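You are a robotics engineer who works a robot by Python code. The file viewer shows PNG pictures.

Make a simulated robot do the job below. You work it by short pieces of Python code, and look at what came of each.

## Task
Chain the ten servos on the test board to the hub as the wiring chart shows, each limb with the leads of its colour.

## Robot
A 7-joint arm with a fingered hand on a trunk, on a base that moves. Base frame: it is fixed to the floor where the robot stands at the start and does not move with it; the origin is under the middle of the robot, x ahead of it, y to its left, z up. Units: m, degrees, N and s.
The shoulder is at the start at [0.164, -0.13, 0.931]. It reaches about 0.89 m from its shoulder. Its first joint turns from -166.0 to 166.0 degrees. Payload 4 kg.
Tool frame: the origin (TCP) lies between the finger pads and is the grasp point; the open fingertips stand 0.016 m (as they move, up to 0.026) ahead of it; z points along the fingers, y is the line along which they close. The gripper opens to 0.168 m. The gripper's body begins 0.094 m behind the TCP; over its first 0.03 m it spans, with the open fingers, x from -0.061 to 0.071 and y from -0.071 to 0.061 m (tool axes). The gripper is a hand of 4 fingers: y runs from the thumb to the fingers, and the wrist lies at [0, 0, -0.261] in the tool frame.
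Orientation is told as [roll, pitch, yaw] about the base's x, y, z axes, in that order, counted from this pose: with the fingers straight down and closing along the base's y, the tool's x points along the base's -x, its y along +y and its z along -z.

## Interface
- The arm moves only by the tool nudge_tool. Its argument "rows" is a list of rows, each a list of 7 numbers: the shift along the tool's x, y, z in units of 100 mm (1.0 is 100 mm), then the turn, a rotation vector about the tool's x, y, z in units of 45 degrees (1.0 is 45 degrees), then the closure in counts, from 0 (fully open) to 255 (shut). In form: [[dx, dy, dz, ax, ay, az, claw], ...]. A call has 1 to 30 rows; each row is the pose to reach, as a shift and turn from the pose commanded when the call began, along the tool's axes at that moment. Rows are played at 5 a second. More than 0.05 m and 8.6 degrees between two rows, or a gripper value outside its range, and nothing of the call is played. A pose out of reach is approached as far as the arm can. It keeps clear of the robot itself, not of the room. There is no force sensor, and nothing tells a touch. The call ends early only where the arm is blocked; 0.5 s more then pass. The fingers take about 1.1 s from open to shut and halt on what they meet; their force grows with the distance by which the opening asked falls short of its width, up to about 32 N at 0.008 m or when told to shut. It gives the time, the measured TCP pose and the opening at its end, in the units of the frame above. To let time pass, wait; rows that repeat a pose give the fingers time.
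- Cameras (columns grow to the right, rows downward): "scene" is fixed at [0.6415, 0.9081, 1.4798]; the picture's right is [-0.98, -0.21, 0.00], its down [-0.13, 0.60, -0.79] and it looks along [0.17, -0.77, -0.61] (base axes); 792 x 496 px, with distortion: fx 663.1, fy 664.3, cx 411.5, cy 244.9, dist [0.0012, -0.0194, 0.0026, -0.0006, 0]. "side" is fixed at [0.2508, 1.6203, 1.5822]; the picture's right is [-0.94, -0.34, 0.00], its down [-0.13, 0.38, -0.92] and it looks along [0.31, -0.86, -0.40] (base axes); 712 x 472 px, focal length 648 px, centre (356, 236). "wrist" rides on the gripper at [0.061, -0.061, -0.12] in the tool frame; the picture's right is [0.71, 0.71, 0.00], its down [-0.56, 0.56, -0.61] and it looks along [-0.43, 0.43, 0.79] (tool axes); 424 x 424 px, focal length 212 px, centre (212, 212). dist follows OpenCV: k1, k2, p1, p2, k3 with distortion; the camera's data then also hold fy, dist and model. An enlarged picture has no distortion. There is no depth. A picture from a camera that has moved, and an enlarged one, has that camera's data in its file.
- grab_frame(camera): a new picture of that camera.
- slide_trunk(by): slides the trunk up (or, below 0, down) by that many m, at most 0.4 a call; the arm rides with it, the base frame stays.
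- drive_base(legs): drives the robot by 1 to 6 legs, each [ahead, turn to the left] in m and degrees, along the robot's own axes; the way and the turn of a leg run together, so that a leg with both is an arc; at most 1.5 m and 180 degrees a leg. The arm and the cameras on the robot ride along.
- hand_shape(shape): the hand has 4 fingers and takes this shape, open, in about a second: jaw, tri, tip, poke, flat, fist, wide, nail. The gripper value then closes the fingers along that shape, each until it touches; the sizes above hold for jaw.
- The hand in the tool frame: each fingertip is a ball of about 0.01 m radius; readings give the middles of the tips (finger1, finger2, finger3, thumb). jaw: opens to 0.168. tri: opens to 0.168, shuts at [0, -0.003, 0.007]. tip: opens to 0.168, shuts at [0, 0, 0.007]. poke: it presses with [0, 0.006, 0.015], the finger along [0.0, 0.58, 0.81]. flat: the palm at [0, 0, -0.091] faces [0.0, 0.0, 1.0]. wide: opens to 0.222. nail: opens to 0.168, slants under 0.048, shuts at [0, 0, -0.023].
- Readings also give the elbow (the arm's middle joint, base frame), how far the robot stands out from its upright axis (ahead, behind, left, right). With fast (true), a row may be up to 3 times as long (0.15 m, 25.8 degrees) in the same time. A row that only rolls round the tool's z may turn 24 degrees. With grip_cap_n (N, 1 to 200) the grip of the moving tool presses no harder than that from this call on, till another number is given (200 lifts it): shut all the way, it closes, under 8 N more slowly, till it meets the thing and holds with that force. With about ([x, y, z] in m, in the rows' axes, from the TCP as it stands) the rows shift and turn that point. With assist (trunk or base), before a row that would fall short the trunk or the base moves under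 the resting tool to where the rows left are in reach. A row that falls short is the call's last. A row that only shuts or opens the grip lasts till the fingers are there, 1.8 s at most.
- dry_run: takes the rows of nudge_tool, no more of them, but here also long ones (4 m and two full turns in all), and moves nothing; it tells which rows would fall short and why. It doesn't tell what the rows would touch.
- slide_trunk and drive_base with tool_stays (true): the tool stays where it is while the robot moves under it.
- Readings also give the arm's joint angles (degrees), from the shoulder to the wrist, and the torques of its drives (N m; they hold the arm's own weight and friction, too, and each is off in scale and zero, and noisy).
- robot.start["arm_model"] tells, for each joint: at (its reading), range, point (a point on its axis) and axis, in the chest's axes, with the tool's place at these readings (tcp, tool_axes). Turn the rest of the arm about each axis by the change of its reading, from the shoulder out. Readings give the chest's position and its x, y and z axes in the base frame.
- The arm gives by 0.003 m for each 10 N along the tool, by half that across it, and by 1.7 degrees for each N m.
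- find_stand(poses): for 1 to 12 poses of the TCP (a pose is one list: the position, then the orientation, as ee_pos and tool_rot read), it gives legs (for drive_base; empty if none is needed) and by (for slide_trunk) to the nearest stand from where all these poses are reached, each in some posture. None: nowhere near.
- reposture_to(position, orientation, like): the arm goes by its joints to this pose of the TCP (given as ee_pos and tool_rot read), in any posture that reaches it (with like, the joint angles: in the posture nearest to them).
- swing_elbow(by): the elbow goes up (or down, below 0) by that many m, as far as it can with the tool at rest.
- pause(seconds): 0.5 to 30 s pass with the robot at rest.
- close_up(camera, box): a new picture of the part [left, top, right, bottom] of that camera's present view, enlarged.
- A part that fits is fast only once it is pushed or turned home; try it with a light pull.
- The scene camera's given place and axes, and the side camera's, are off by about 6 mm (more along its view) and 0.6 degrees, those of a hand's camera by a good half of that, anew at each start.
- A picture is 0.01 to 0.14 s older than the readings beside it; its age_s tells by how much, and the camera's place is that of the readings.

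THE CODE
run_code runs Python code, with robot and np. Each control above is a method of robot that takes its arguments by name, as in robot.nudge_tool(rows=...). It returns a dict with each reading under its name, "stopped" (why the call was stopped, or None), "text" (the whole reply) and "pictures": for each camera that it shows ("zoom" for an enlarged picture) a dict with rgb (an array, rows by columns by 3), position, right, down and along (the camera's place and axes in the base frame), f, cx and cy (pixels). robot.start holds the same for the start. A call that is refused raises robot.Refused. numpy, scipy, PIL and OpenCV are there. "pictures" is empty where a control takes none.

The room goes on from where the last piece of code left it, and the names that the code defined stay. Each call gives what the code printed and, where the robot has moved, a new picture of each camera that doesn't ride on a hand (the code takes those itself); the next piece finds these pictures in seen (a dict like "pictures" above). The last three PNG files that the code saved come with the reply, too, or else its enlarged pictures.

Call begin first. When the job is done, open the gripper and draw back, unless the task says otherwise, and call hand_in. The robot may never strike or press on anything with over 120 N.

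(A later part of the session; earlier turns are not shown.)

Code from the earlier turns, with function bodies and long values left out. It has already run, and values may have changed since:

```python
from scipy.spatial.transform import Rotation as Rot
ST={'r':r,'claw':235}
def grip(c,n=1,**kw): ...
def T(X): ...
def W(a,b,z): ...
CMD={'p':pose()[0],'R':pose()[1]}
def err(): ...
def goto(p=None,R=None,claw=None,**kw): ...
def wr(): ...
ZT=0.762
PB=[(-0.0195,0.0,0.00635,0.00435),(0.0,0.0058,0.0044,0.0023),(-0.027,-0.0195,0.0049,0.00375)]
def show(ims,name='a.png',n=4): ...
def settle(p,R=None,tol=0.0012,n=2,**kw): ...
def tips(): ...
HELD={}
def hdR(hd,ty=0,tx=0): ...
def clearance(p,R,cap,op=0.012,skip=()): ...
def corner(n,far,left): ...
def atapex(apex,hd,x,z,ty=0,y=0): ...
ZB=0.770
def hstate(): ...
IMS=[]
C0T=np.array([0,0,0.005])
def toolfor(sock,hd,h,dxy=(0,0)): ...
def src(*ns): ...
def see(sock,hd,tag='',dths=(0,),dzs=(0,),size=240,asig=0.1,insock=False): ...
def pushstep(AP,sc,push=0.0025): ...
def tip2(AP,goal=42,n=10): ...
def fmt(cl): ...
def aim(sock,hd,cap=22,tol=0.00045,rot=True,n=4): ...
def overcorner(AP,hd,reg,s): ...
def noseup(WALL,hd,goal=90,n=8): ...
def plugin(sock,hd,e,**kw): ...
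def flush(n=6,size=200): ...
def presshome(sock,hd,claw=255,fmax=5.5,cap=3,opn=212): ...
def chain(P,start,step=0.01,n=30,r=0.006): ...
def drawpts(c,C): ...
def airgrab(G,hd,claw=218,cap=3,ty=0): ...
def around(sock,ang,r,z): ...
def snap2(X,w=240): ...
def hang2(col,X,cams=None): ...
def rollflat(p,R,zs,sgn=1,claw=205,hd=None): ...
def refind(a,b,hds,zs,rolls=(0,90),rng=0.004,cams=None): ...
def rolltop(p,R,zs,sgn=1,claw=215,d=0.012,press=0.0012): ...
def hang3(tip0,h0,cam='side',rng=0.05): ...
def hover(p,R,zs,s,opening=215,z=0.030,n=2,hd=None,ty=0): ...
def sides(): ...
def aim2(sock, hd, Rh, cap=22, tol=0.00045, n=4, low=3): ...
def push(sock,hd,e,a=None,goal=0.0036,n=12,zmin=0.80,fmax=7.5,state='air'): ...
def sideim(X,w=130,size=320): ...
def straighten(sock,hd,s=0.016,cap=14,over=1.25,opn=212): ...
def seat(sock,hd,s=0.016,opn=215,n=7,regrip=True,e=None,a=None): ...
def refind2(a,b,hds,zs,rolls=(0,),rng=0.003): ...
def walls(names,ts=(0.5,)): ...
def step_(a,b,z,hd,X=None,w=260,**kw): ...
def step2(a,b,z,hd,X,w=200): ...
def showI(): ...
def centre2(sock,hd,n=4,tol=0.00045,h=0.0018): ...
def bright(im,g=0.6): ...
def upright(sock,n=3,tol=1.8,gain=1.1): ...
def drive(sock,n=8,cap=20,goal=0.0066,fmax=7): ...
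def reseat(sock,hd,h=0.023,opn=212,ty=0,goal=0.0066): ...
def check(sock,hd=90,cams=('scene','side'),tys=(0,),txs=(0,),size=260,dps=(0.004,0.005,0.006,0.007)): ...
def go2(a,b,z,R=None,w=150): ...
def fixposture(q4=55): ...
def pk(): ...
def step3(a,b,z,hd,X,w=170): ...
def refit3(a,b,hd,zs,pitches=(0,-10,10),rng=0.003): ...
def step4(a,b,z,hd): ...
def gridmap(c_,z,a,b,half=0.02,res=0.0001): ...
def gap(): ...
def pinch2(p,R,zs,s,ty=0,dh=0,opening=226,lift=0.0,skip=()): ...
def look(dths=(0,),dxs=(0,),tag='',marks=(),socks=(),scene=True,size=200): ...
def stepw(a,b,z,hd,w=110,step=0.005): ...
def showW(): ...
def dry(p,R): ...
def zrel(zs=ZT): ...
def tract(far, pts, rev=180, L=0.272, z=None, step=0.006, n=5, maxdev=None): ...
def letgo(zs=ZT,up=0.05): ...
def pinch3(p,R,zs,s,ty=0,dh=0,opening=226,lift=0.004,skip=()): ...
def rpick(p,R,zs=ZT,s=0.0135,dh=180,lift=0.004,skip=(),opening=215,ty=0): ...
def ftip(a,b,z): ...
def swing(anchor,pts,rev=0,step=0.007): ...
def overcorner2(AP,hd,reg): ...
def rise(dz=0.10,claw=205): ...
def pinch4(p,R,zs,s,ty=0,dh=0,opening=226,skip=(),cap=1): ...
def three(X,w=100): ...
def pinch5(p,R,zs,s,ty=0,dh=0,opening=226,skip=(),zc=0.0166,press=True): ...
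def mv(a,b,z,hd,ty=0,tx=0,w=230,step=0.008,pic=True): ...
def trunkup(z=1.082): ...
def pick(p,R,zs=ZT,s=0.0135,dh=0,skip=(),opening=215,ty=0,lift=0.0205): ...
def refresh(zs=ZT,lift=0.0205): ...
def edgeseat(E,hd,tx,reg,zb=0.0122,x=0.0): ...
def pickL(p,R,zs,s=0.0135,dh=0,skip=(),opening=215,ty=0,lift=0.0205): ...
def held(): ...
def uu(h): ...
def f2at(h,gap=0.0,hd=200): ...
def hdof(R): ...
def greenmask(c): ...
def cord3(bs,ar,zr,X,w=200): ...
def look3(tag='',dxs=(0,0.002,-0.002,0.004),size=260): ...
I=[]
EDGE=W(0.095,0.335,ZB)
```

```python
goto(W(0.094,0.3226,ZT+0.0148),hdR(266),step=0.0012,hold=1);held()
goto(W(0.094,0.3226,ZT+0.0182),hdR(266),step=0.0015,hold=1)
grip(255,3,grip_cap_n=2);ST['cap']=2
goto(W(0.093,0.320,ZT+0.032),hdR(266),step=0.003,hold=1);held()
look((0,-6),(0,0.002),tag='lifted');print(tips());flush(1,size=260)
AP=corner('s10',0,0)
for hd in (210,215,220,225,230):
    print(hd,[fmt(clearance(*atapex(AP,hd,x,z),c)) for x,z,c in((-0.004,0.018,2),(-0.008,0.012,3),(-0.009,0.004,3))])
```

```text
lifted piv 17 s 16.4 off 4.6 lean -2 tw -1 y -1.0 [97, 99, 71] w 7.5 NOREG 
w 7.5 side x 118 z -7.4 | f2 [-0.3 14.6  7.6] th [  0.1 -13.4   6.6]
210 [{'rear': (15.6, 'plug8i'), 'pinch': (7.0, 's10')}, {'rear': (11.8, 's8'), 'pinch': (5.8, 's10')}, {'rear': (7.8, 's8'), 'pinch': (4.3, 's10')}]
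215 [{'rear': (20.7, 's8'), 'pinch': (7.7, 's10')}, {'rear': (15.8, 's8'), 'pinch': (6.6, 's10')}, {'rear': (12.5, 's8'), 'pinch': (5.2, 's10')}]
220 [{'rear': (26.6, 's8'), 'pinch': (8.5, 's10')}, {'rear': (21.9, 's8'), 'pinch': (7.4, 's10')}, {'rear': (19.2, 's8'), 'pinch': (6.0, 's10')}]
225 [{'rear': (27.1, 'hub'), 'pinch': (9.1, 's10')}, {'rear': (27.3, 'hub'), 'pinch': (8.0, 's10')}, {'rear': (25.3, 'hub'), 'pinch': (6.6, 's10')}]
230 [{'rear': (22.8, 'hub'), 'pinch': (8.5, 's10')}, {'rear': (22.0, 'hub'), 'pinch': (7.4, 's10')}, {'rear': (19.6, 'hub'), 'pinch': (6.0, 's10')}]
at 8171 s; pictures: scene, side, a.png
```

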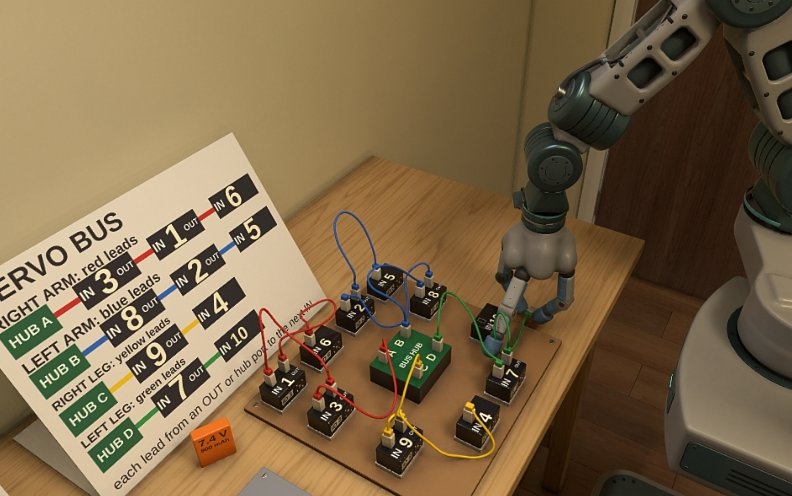

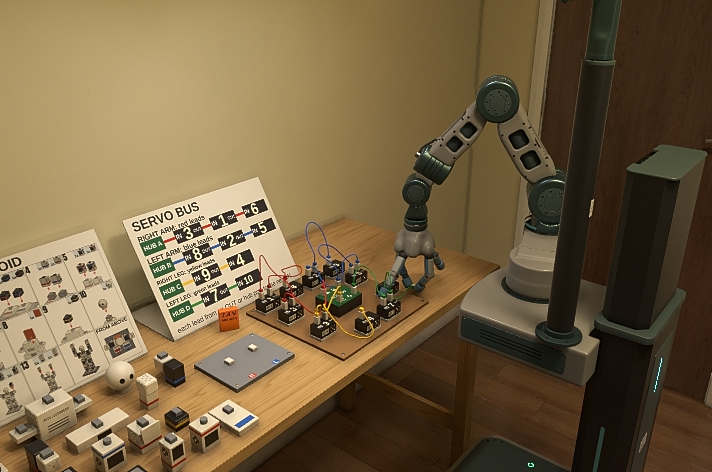

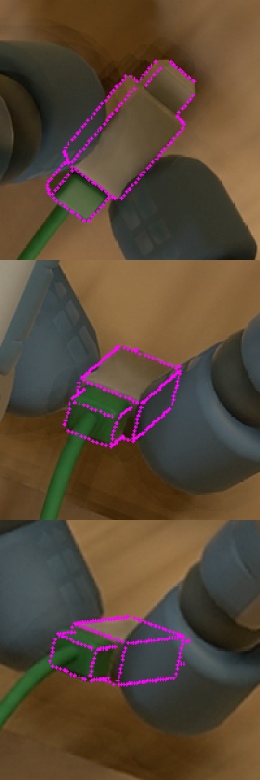

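```python
I=[];X=W(0.12,0.37,0.83)
mv(0.089,0.300,0.812,266,step=0.004,pic=False)
mv(0.090,0.285,0.835,262,step=0.005,w=300)
mv(0.098,0.290,0.838,240,step=0.006,w=300)
mv(0.100,0.318,0.838,222,step=0.006,w=300)
showI();print(tips())
try:
    overcorner2(AP,219,'10i')
except RuntimeError as ex: print(ex)
show(IMS[-1],'b.png');IMS.clear()
```

```text
w 7.5 side x 118 z -7.4 | f2 [-0.3 14.6  7.6] th [  0.1 -13.4   6.6]
over piv 25 s 16.8 off 3.8 lean 2 tw 1 y -1.0 [100, 52, 44] w 7.5  apex [-15.2  -1.4 -11.3]
at 8181 s; pictures: scene, side, a.png, b.png
```

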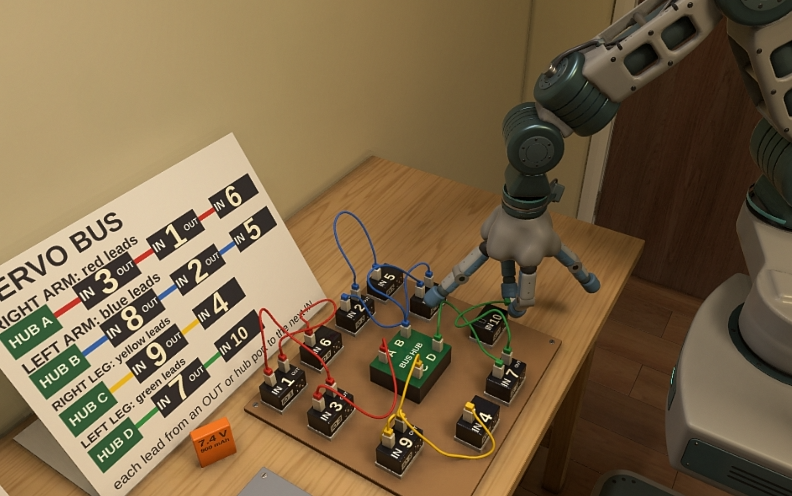

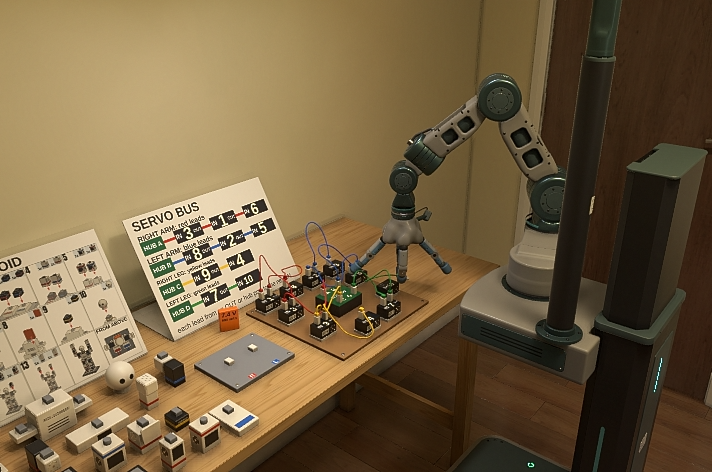

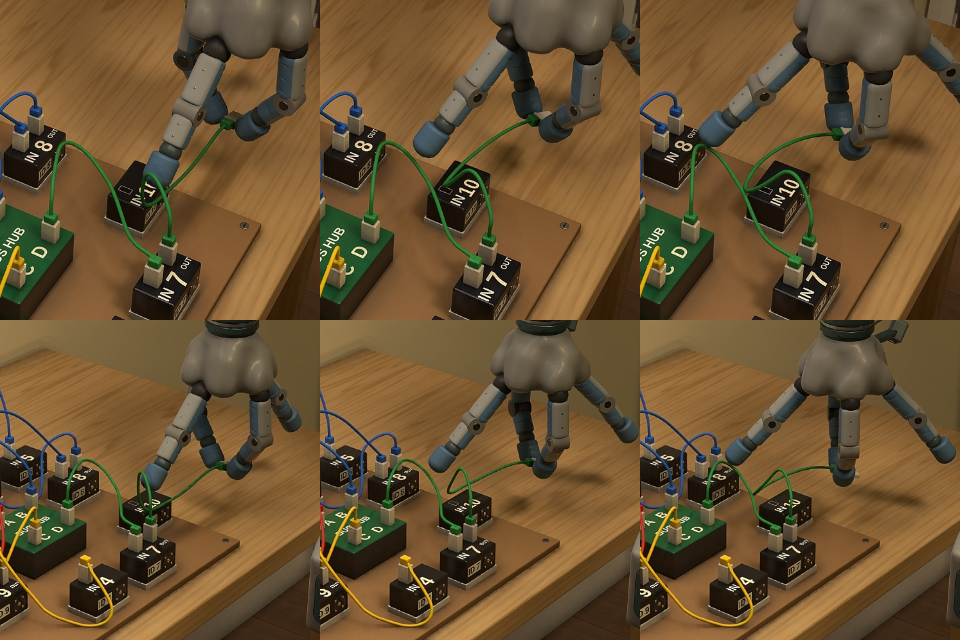

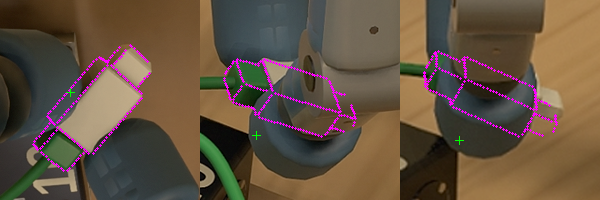

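```python
look((-6,-10,-14),(0,0.001,-0.001),tag='refit',marks=[AP],size=300);flush(1,size=300);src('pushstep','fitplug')
```

```text
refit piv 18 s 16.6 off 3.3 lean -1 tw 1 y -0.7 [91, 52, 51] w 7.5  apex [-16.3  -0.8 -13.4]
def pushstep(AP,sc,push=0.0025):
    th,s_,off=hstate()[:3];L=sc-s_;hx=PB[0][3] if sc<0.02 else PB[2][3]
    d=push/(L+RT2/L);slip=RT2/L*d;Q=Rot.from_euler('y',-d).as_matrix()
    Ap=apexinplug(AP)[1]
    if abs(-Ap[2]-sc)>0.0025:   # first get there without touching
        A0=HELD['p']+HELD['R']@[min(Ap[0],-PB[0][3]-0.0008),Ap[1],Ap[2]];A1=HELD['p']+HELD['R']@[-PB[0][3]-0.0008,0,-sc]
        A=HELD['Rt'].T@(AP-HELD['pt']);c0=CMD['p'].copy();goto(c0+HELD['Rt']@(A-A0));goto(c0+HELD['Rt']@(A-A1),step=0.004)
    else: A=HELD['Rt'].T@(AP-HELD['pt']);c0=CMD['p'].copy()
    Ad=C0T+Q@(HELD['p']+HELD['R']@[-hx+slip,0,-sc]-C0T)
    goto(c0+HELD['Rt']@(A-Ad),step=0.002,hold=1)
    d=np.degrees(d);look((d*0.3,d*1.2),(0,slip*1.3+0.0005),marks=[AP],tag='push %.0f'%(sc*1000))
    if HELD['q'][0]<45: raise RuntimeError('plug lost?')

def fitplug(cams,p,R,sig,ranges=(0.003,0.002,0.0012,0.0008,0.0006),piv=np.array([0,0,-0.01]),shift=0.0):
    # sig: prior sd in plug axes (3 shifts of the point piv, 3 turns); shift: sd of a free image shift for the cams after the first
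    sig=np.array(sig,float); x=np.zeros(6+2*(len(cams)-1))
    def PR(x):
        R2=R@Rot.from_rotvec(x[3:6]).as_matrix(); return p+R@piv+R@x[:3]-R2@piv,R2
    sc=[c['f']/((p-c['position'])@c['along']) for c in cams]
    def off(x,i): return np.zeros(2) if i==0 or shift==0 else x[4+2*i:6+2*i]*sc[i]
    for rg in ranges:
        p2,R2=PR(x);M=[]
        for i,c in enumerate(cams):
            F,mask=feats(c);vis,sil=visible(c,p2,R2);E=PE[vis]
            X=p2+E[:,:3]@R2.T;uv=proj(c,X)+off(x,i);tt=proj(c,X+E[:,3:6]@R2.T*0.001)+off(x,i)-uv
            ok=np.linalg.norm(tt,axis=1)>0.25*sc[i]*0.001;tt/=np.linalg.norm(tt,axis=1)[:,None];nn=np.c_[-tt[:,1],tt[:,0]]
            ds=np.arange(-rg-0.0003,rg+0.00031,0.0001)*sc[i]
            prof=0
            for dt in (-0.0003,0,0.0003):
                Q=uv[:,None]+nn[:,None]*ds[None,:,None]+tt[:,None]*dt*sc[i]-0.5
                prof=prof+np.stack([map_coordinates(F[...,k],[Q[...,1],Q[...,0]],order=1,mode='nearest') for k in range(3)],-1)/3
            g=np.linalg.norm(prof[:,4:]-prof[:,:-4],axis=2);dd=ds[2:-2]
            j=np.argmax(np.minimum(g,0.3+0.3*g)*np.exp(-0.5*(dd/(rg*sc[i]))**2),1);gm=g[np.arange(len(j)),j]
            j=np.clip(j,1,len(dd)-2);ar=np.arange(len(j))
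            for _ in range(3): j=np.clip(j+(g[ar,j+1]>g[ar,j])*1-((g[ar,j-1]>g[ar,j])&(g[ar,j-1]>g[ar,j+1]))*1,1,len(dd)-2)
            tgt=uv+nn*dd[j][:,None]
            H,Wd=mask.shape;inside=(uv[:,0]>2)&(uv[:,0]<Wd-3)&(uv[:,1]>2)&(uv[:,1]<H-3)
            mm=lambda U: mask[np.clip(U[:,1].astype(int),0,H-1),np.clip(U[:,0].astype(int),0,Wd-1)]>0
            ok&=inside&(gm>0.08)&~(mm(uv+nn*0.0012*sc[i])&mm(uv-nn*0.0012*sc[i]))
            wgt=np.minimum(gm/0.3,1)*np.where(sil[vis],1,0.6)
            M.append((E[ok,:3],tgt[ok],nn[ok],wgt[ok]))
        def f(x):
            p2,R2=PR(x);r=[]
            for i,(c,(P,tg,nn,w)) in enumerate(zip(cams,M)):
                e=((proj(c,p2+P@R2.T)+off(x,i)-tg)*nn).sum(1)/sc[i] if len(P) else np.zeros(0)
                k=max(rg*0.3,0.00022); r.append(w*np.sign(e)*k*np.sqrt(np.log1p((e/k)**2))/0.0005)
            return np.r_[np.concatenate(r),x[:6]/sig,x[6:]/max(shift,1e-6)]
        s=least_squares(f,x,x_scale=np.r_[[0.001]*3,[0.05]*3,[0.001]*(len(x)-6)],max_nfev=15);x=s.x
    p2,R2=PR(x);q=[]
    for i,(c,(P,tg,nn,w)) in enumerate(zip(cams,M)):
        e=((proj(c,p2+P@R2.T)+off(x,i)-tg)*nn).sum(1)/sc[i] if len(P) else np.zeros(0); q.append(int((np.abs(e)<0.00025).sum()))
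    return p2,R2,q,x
at 8181 s; pictures: a.png
```

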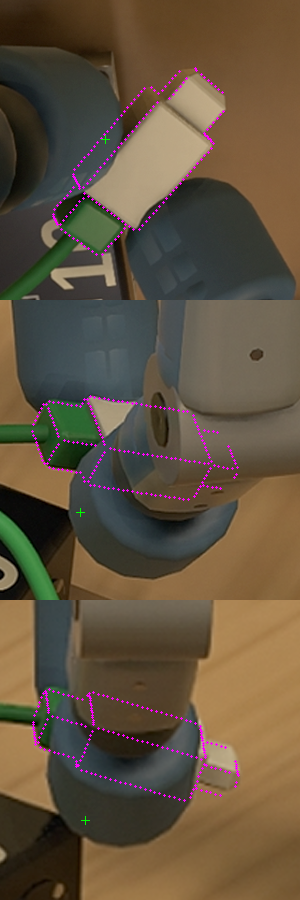

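```python
try:
    pushstep(AP,0.018,0.0020)
    tip2(AP,goal=42,n=5)
except RuntimeError as ex: print(ex)
print(tips());flush(6)
```

```text
push 18 piv 27 s 17.0 off 2.1 lean 2 tw 2 y -0.5 [98, 51, 41] w 7.6  apex [ -3.8  -0.4 -17.3]
push 26 piv 41 s 17.1 off 2.2 lean 0 tw 3 y -0.9 [94, 65, 42] w 8.3  apex [ -4.3  -0.1 -25.4]
push 26 piv 49 s 17.8 off -0.8 lean -2 tw 0 y -0.5 [57, 44, 21] w 8.3  apex [ -1.6  -1.  -26.5]
w 8.3 side x 112 z -2.9 | f2 [-0.1 13.9  6.8] th [  0.5 -11.5   5.5]
at 8187 s; pictures: scene, side, a.png
```

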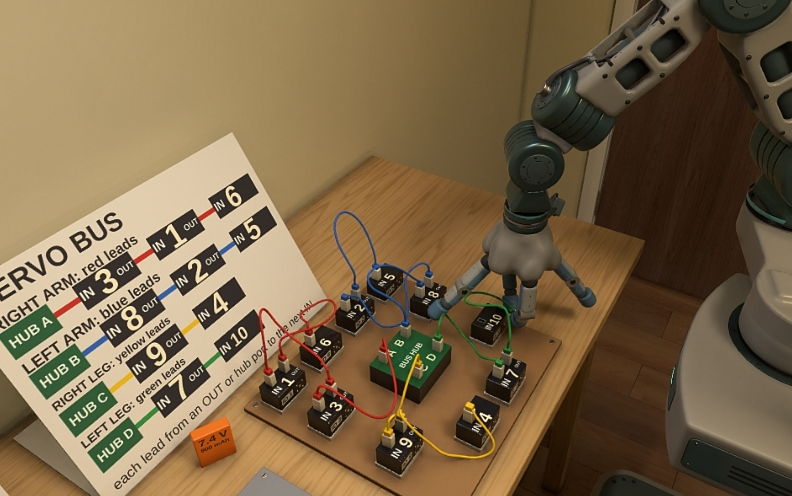

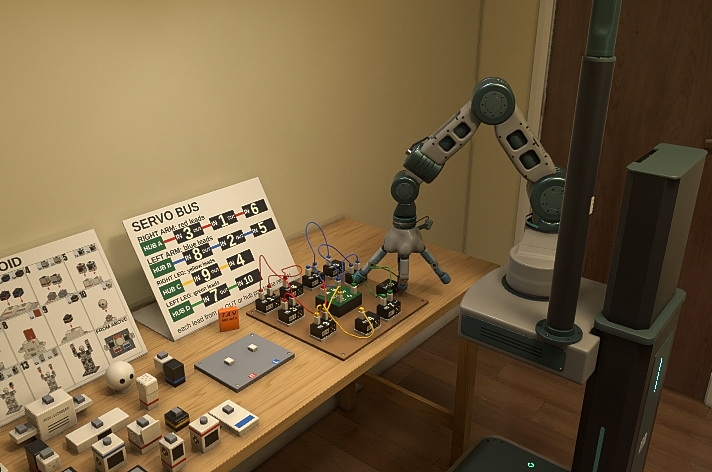

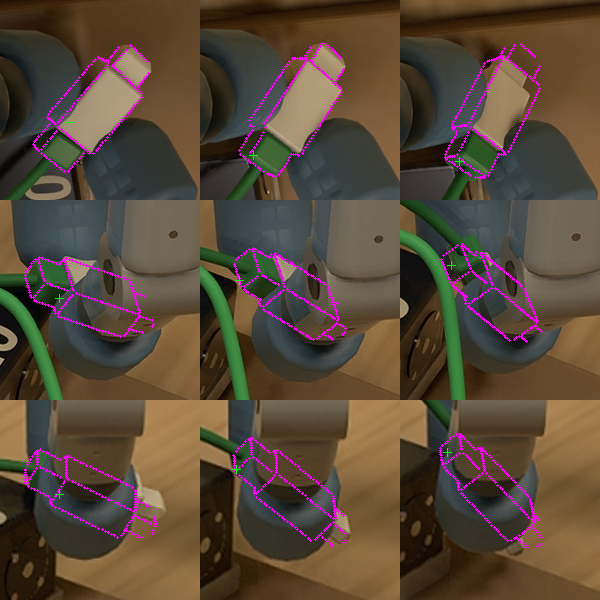

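```python
look((10,16,22,28),(0,-0.001,-0.002),tag='refit',marks=[AP],size=300);flush(1,size=300)
show(snap2(W(0.12,0.39,0.83),260),'b.png')
```

```text
refit piv 64 s 16.5 off -0.2 lean 1 tw 0 y -0.4 [99, 29, 19] w 8.3  apex [ -3.3  -0.4 -24.6]
at 8187 s; pictures: a.png, b.png
```

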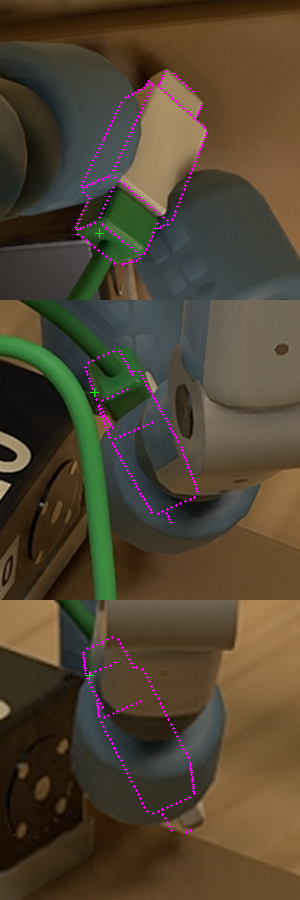

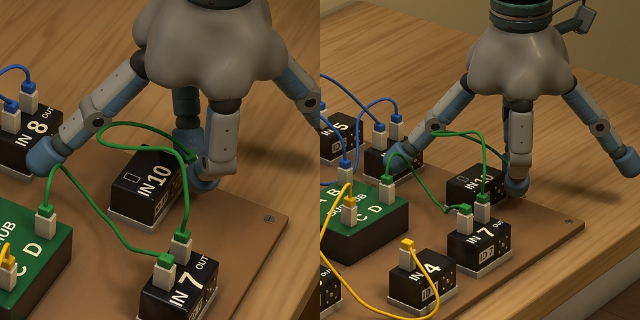

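```python
H0=dict(HELD);th0=hstate()[0]
for piv in (60,65,70,75,80,90):
    Q=Rot.from_euler('y',-(piv-th0),degrees=True).as_matrix()
    HELD['p'],HELD['R']=C0T+Q@(H0['p']-C0T),Q@H0['R']
    pt,Rt=toolfor('10i',270,-0.001)
    print(piv,np.round(T(pt),3),fmt(clearance(pt,Rt,25)),fmt(clearance(pt,Rt,1)))
HELD.update(H0);print(ST['r']["joints allow a turn about the tool's z of"],ST['r']['joint angles'])
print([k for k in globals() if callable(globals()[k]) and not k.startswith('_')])
```

```text
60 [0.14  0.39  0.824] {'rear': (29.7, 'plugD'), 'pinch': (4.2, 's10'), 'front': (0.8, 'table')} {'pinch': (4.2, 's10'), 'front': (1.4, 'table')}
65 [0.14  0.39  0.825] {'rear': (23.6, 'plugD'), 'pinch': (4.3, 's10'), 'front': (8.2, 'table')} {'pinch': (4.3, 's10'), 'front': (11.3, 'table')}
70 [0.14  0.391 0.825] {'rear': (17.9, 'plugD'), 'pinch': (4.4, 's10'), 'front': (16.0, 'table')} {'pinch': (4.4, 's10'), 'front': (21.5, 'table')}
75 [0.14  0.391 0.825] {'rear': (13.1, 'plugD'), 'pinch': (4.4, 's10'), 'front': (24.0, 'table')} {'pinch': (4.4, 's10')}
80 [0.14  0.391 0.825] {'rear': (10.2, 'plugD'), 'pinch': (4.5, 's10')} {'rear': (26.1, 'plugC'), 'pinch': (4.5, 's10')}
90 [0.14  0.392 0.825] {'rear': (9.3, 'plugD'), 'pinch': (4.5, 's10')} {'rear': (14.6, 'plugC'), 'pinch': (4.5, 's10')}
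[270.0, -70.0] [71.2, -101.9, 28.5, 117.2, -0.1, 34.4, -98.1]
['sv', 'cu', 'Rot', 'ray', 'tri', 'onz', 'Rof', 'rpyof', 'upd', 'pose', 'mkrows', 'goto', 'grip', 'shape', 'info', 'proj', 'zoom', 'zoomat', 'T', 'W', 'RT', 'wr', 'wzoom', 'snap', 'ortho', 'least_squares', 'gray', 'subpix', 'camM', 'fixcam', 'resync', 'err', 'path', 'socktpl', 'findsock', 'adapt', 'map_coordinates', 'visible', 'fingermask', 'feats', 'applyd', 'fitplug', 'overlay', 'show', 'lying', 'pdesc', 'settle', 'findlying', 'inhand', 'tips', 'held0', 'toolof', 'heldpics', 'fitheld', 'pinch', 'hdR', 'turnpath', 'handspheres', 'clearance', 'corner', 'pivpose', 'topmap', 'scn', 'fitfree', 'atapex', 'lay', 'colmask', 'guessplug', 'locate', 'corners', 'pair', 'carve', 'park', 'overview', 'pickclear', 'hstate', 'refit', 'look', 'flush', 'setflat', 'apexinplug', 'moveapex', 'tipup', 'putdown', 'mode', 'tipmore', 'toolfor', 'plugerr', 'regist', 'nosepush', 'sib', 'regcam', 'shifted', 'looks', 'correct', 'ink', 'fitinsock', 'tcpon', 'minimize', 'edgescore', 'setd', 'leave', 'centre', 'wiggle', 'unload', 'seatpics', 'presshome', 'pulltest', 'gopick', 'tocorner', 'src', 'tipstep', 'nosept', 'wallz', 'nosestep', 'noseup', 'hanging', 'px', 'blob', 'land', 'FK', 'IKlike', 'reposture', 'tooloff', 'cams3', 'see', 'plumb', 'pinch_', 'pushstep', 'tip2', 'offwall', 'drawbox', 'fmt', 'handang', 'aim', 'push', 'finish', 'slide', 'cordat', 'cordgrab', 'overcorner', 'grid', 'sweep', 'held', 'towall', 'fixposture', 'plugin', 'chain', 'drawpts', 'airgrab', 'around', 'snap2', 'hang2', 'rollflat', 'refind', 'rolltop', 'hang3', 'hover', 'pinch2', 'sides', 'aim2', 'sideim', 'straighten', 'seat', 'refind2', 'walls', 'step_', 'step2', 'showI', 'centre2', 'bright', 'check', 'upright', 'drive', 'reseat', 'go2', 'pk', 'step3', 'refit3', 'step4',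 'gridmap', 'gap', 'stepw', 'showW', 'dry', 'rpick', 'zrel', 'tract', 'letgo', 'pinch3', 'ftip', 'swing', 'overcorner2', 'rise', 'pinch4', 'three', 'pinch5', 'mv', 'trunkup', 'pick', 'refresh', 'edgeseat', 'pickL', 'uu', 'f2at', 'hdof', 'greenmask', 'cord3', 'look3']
at 8187 s; pictures: none, as the robot has not moved
```

```python
try:
    pushstep(AP,0.0255,0.0018)
except RuntimeError as ex: print(ex)
look((0,6,12),(0,-0.001,0.001),tag='refit',marks=[AP])
grip(255,3,grip_cap_n=5);ST['cap']=5
goto(CMD['p']+CMD['R']@[0.004,0,0],step=0.002,hold=1);goto(CMD['p']+[0,0,0.035],step=0.007,hold=1);held()
look((0,-8,-16),(0,0.001),tag='left');print(tips());flush(3,size=260)
```

```text
push 26 piv 72 s 16.5 off -0.3 lean 1 tw -6 y -0.5 [79, 34, 12] w 8.3  apex [ -4.1   0.7 -25.1]
refit piv 74 s 16.0 off -0.7 lean 2 tw -9 y -0.4 [71, 48, 14] w 8.3  apex [ -4.9   0.7 -24.5]
left piv 69 s 16.2 off -0.6 lean 2 tw -3 y -0.1 [59, 43, 21] w 7.8  
w 7.8 side x 102 z 3.1 | f2 [-0.1 13.9  6.8] th [  0.5 -11.5   5.5]
at 8191 s; pictures: scene, side, a.png
```

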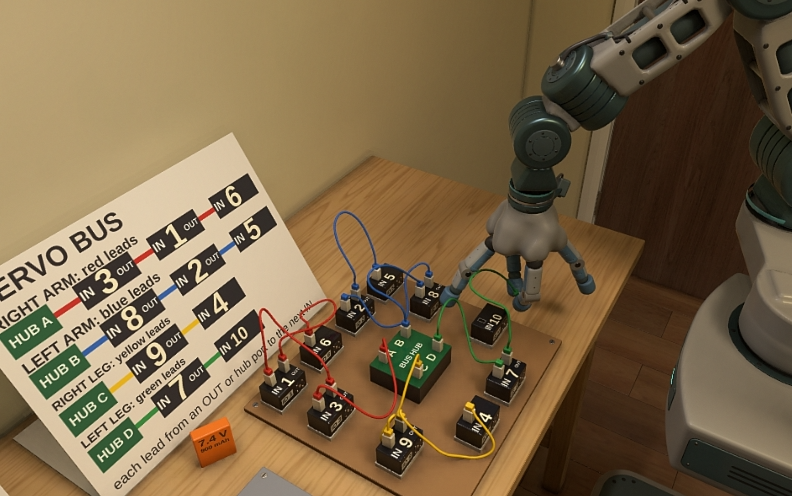

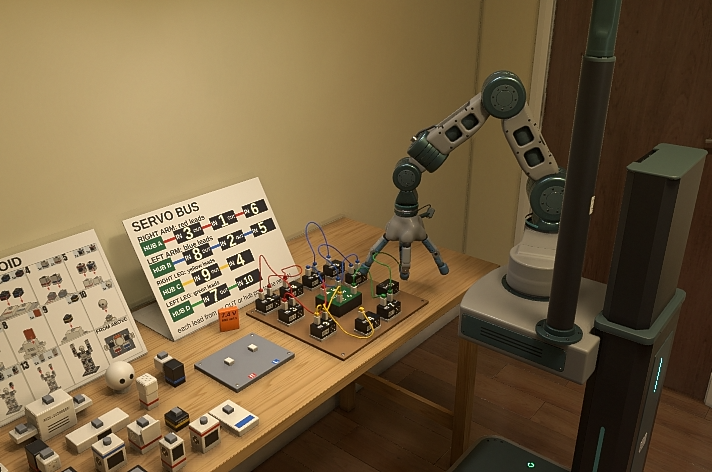

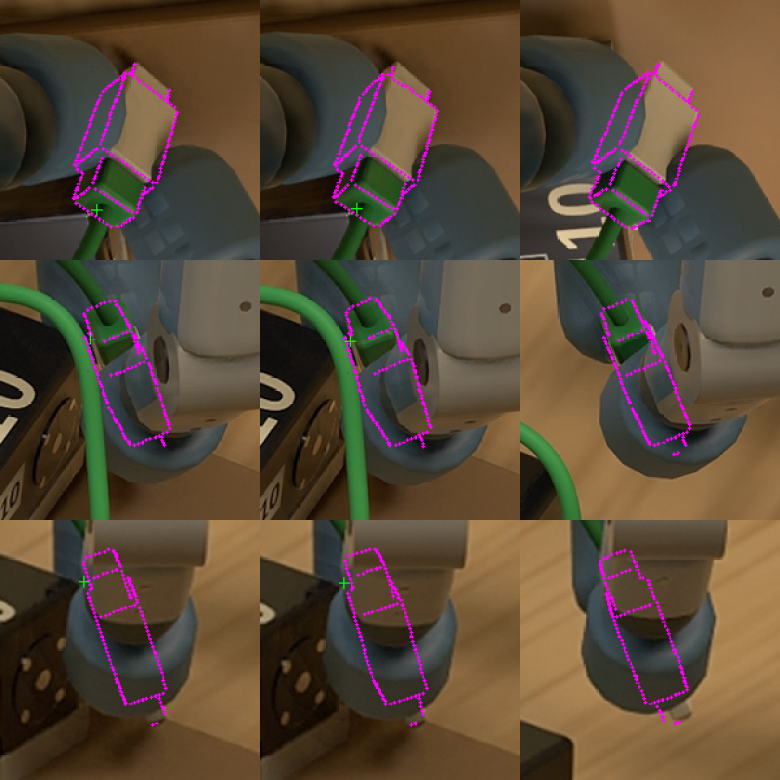

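```python
I=[];X=W(0.13,0.39,0.85)
mv(0.110,0.345,0.868,219,-10,step=0.007,w=300)
mv(0.125,0.350,0.872,245,-21,step=0.007,w=300)
mv(0.139,0.365,0.870,270,-21,step=0.007,w=300)
grip(255,3,grip_cap_n=10);ST['cap']=10
showI();look((0,-6,6),(0,0.001),tag='tilted');print(tips(),ST['r']["joints allow a turn about the tool's z of"],np.round(err(),1));show(IMS[-1],'b.png');IMS.clear()
```

```text
tilted piv 66 s 15.7 off -0.8 lean 0 tw -2 y -0.1 [68, 79, 71] w 8.5  
w 8.5 side x 99 z 3.7 | f2 [-0.1 12.5  5.7] th [ -0.5 -10.8   5.3] [330.0, -20.0] [ 0.9  1.1  0.   0.  -0.3  0. ]
at 8198 s; pictures: scene, side, a.png, b.png
```

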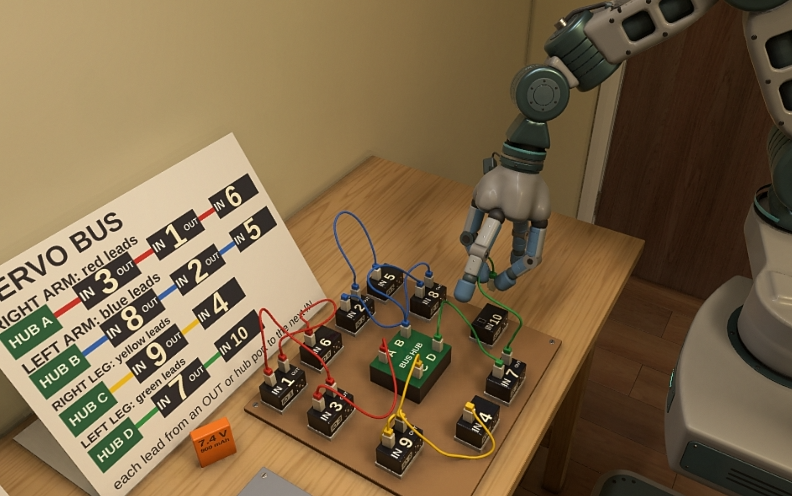

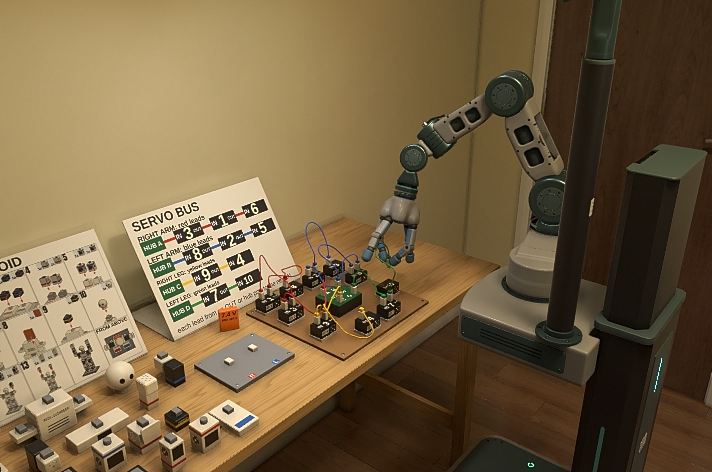

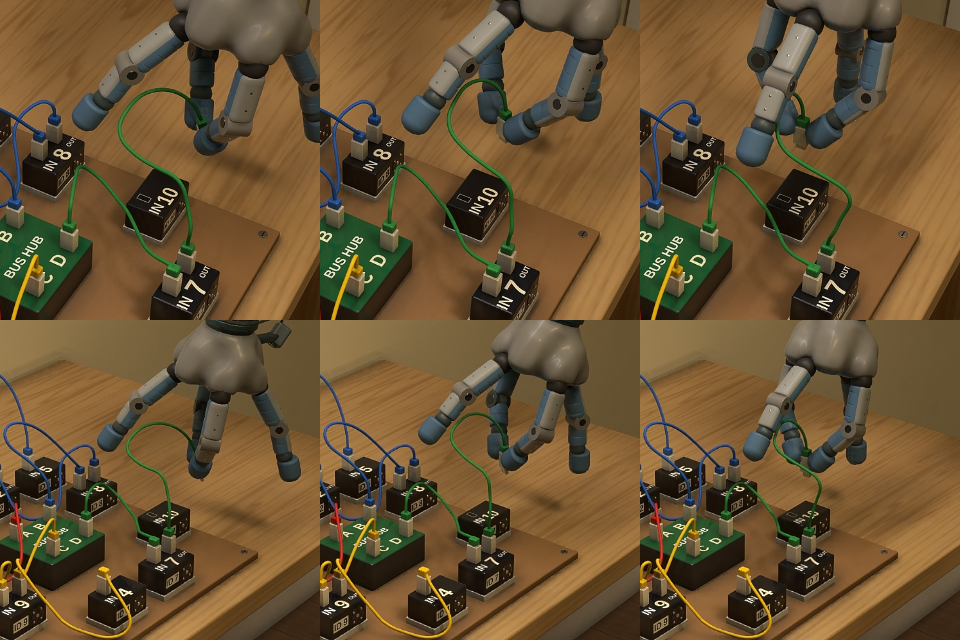

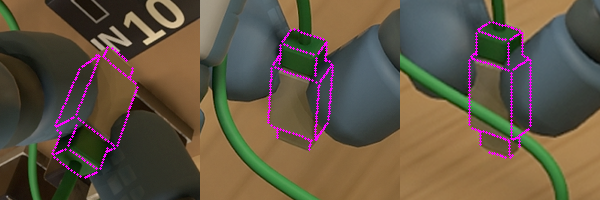

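```python
pt,Rt=toolfor('10i',270,0.028);print(T(pt),fmt(clearance(pt,Rt,25)))
goto(np.r_[pt[:2],0.868],Rt,step=0.005,astep=3);held()
settle(pt,Rt,step=0.004);held();ST['reg']='10i'
e,a=see('10i',270,'21mm',dths=(0,-5,5),dzs=(0,0.002))
flush(1,size=260);show(snap2(W(0.12,0.40,0.83),260),'b.png')
```

```text
[0.1395 0.3908 0.8528] {}
21mm tip [-0.3  0.8 19.8] ang [-0.6 -1.2  0.4] | piv 67 s 15.5 off -1.2 [68, 72, 68] errz 0.0 w 8.5
at 8202 s; pictures: scene, side, a.png, b.png
```

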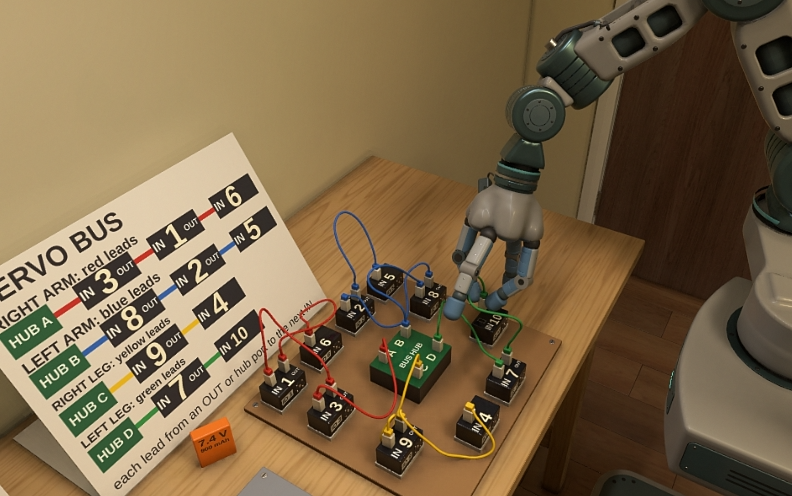

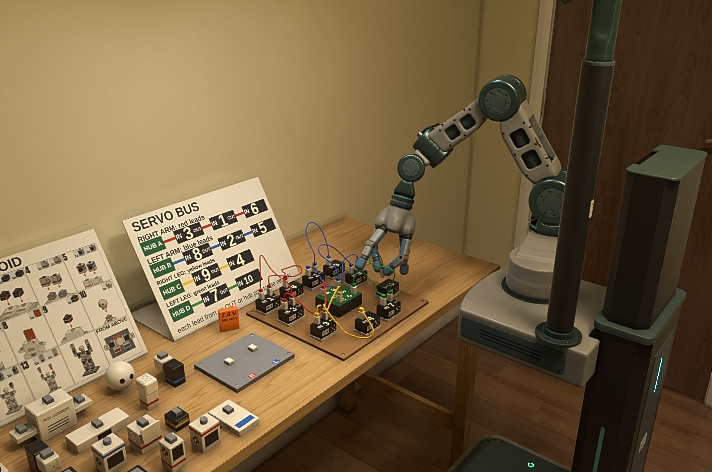

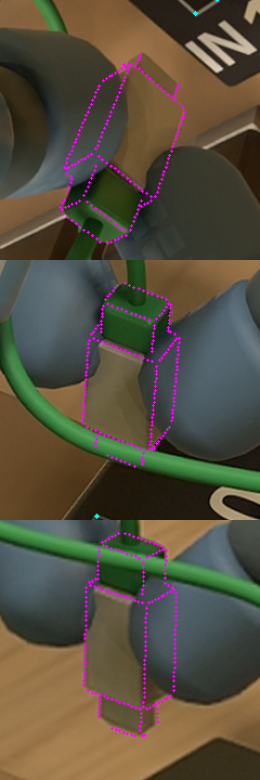

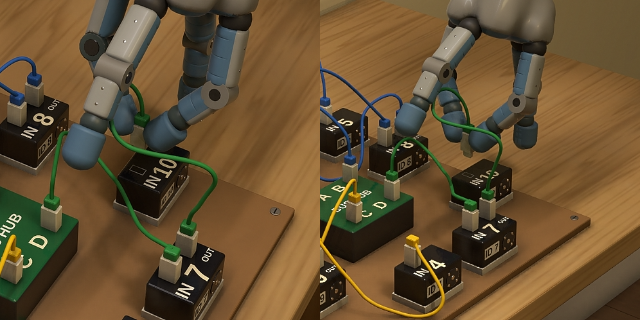

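```python
e,a=aim('10i',270)
flush(6,size=220)
```

```text
10mm tip [ 0.9 -0.5 10.4] ang [ 0.1 -0.9  4.1] | piv 67 s 14.9 off -1.6 [66, 56, 79] errz -0.3 w 8.5 
4mm tip [-0.7 -0.4  4.6] ang [-0.4 -0.4 -0. ] | piv 67 s 15.3 off -1.2 [63, 41, 83] errz -0.4 w 8.5 
ctr tip [-0.4  0.6  1.2] ang [-0.3  0.9 -0.4] | piv 66 s 15.6 off -0.9 [73, 58, 82] errz -0.9 w 8.5 
ctr tip [0.1 0.7 2. ] ang [-0.5 -0.5 -0.9] | piv 67 s 15.5 off -1.0 [68, 54, 83] errz 0.2 w 8.5 
ctr tip [-0.5  1.3  0.2] ang [-0.8 -0.9 -1.4] | piv 68 s 15.1 off -1.4 [66, 61, 53] errz 0.3 w 8.5 
ctr tip [ 0.9 -0.5  2.3] ang [-0.4 -0.4 -1.3] | piv 67 s 14.9 off -1.7 [73, 57, 82] errz -2.0 w 8.5 
hand [ -0.5 -23.1  -2.3] clear at 4 mm deep {'rear': (25.5, 'plugD'), 'pinch': (8.6, 's10'), 'front': (14.8, 'table')}
at 8207 s; pictures: scene, side, a.png
```

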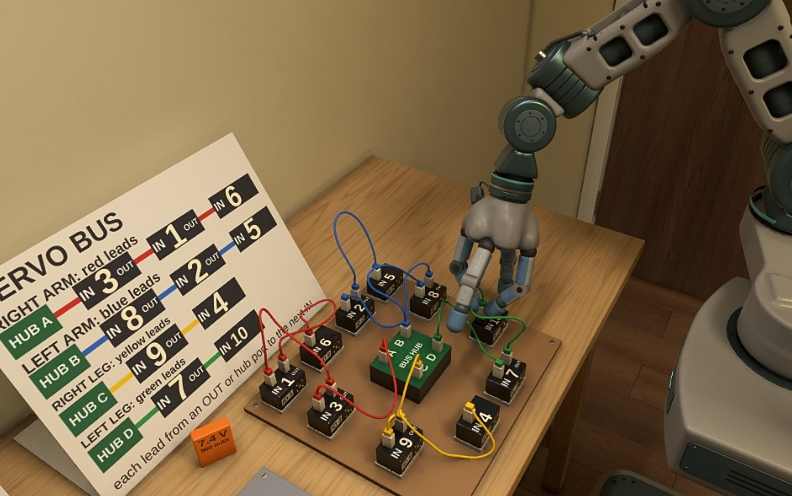

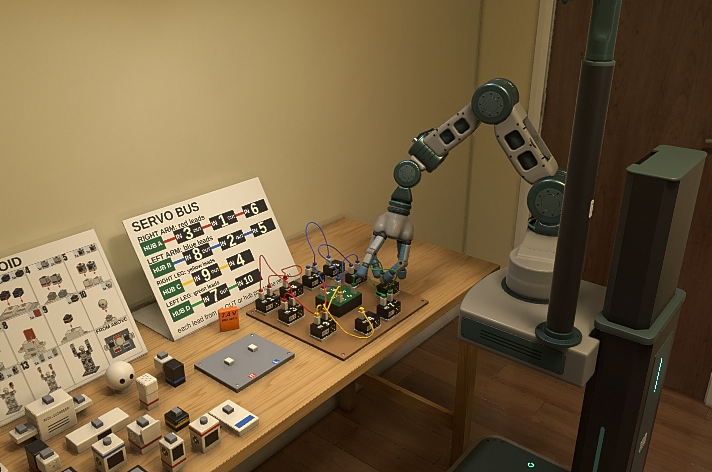

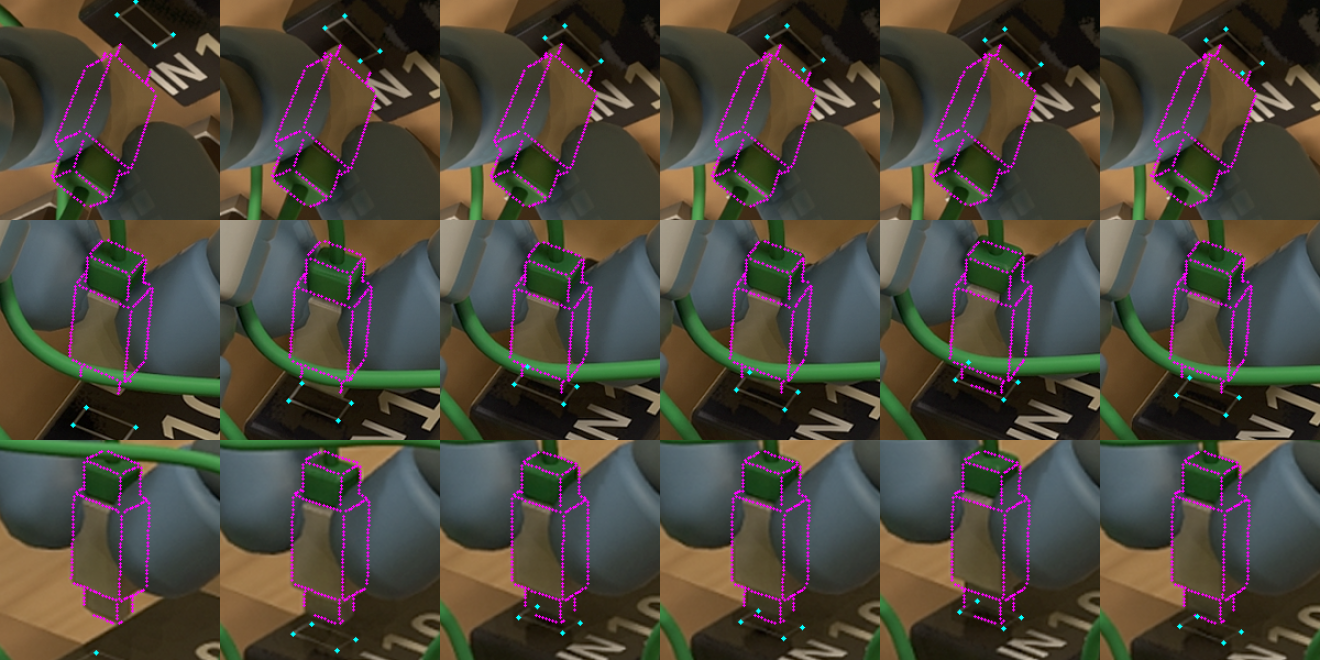

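```python
goto(CMD['p'],hold=2);e,a=see('10i',270,'again',asig=0.03,size=200)
e,a=push('10i',270,e,a,n=8)
flush(6,size=200)
```

```text
again tip [0.5 0.  2.1] ang [-0.9 -1.1 -1.7] | piv 68 s 15.0 off -1.5 [70, 61, 79] errz -2.0 w 8.5 
down tip [-0.1  0.6 -0.4] ang [-0.7 -4.3 -1.3] | piv 71 s 13.9 off -2.4 [72, 69, 87] errz -0.1 w 8.5 
push tip [ 0.2  0.2 -1.4] ang [ 1.  -0.2 -0.3] | piv 67 s 15.3 off -0.7 [71, 63, 87] errz -0.7 w 8.6 
push tip [ 0.1  0.4 -2.5] ang [-0.1  0.1 -0.8] | piv 67 s 14.3 off -1.7 [73, 63, 73] errz 1.8 w 8.6 
push tip [-0.2  0.4 -3.3] ang [-0.4  0.3 -0.8] | piv 66 s 14.5 off -1.4 [72, 59, 73] errz 1.5 w 8.9 
push tip [-0.2  0.1 -5.7] ang [-0.  -1.8  0.5] | piv 68 s 14.3 off -1.6 [63, 57, 73] errz 2.1 w 8.9 
z 0.8252 front [99.  4.] rear [-97.   5.]
at 8219 s; pictures: scene, side, a.png
```

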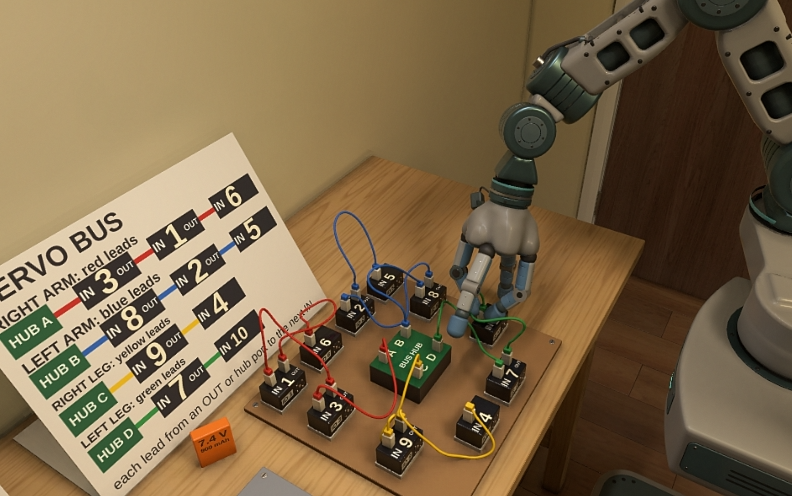

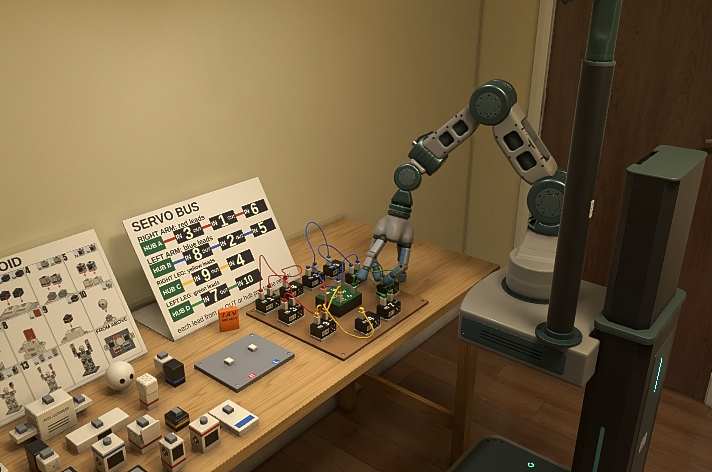

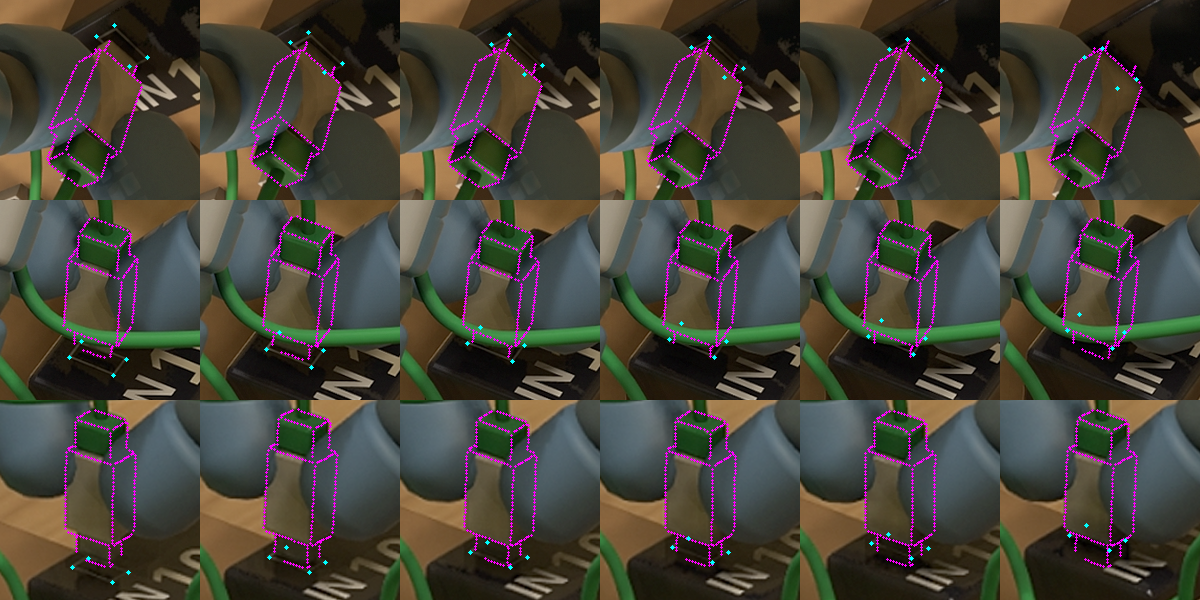

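```python
dep=seat('10i',270,regrip=False,e=e,a=a,opn=220)
flush(6,size=220);show(snap2(W(0.12,0.40,0.83),260),'b.png')
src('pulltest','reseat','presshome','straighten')
```

```text
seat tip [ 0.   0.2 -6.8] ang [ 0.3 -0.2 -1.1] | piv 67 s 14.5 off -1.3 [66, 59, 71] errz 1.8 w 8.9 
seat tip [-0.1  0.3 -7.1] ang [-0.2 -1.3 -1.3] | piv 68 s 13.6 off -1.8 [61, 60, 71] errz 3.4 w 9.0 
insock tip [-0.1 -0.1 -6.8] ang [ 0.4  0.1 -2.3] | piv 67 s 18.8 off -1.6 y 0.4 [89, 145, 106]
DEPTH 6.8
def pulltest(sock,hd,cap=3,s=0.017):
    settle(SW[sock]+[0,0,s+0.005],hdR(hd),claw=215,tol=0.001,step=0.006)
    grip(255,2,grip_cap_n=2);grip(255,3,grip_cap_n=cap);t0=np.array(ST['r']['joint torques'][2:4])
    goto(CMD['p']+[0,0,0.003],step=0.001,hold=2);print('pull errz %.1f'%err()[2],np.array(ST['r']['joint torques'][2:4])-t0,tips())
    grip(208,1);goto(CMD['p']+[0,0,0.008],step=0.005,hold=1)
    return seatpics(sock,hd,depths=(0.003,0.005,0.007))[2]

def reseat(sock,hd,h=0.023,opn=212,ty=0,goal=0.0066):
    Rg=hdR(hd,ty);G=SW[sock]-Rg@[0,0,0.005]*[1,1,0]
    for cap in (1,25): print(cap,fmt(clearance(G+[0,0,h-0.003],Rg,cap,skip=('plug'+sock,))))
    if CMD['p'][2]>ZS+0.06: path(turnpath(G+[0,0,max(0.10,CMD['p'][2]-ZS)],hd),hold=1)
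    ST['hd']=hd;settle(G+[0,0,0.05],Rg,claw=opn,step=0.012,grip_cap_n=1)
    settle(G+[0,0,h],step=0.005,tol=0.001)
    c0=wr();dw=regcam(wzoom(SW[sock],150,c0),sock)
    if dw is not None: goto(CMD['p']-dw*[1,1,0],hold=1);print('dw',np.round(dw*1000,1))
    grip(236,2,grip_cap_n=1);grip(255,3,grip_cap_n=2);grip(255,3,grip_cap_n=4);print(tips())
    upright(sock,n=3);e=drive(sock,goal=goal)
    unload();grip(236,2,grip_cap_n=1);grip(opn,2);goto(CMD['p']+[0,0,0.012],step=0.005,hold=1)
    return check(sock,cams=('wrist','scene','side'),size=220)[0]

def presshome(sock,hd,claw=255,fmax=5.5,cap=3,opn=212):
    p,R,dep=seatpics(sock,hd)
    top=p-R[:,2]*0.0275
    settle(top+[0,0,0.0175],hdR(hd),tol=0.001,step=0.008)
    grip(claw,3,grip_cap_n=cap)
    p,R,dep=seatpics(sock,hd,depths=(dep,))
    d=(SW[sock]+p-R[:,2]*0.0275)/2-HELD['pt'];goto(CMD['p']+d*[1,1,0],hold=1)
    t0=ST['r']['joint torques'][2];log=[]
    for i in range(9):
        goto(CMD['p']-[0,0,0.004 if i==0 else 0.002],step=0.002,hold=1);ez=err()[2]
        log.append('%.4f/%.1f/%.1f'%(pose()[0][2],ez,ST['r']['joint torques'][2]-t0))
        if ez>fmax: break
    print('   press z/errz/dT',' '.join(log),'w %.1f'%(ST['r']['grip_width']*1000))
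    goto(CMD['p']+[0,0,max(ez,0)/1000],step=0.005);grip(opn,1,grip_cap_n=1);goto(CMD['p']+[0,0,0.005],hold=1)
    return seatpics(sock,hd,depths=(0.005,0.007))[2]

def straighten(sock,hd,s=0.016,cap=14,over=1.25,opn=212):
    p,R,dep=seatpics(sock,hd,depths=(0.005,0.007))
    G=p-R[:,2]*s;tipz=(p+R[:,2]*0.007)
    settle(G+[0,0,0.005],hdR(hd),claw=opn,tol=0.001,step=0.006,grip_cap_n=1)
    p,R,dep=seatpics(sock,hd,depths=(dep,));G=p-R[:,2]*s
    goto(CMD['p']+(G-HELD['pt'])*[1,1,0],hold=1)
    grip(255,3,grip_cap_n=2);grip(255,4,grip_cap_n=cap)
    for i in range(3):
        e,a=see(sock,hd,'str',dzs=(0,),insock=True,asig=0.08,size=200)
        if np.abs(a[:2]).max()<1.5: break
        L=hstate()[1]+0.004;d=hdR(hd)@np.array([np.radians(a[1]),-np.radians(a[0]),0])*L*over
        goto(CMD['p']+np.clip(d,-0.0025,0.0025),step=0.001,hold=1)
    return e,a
at 8226 s; pictures: scene, side, a.png, b.png
```

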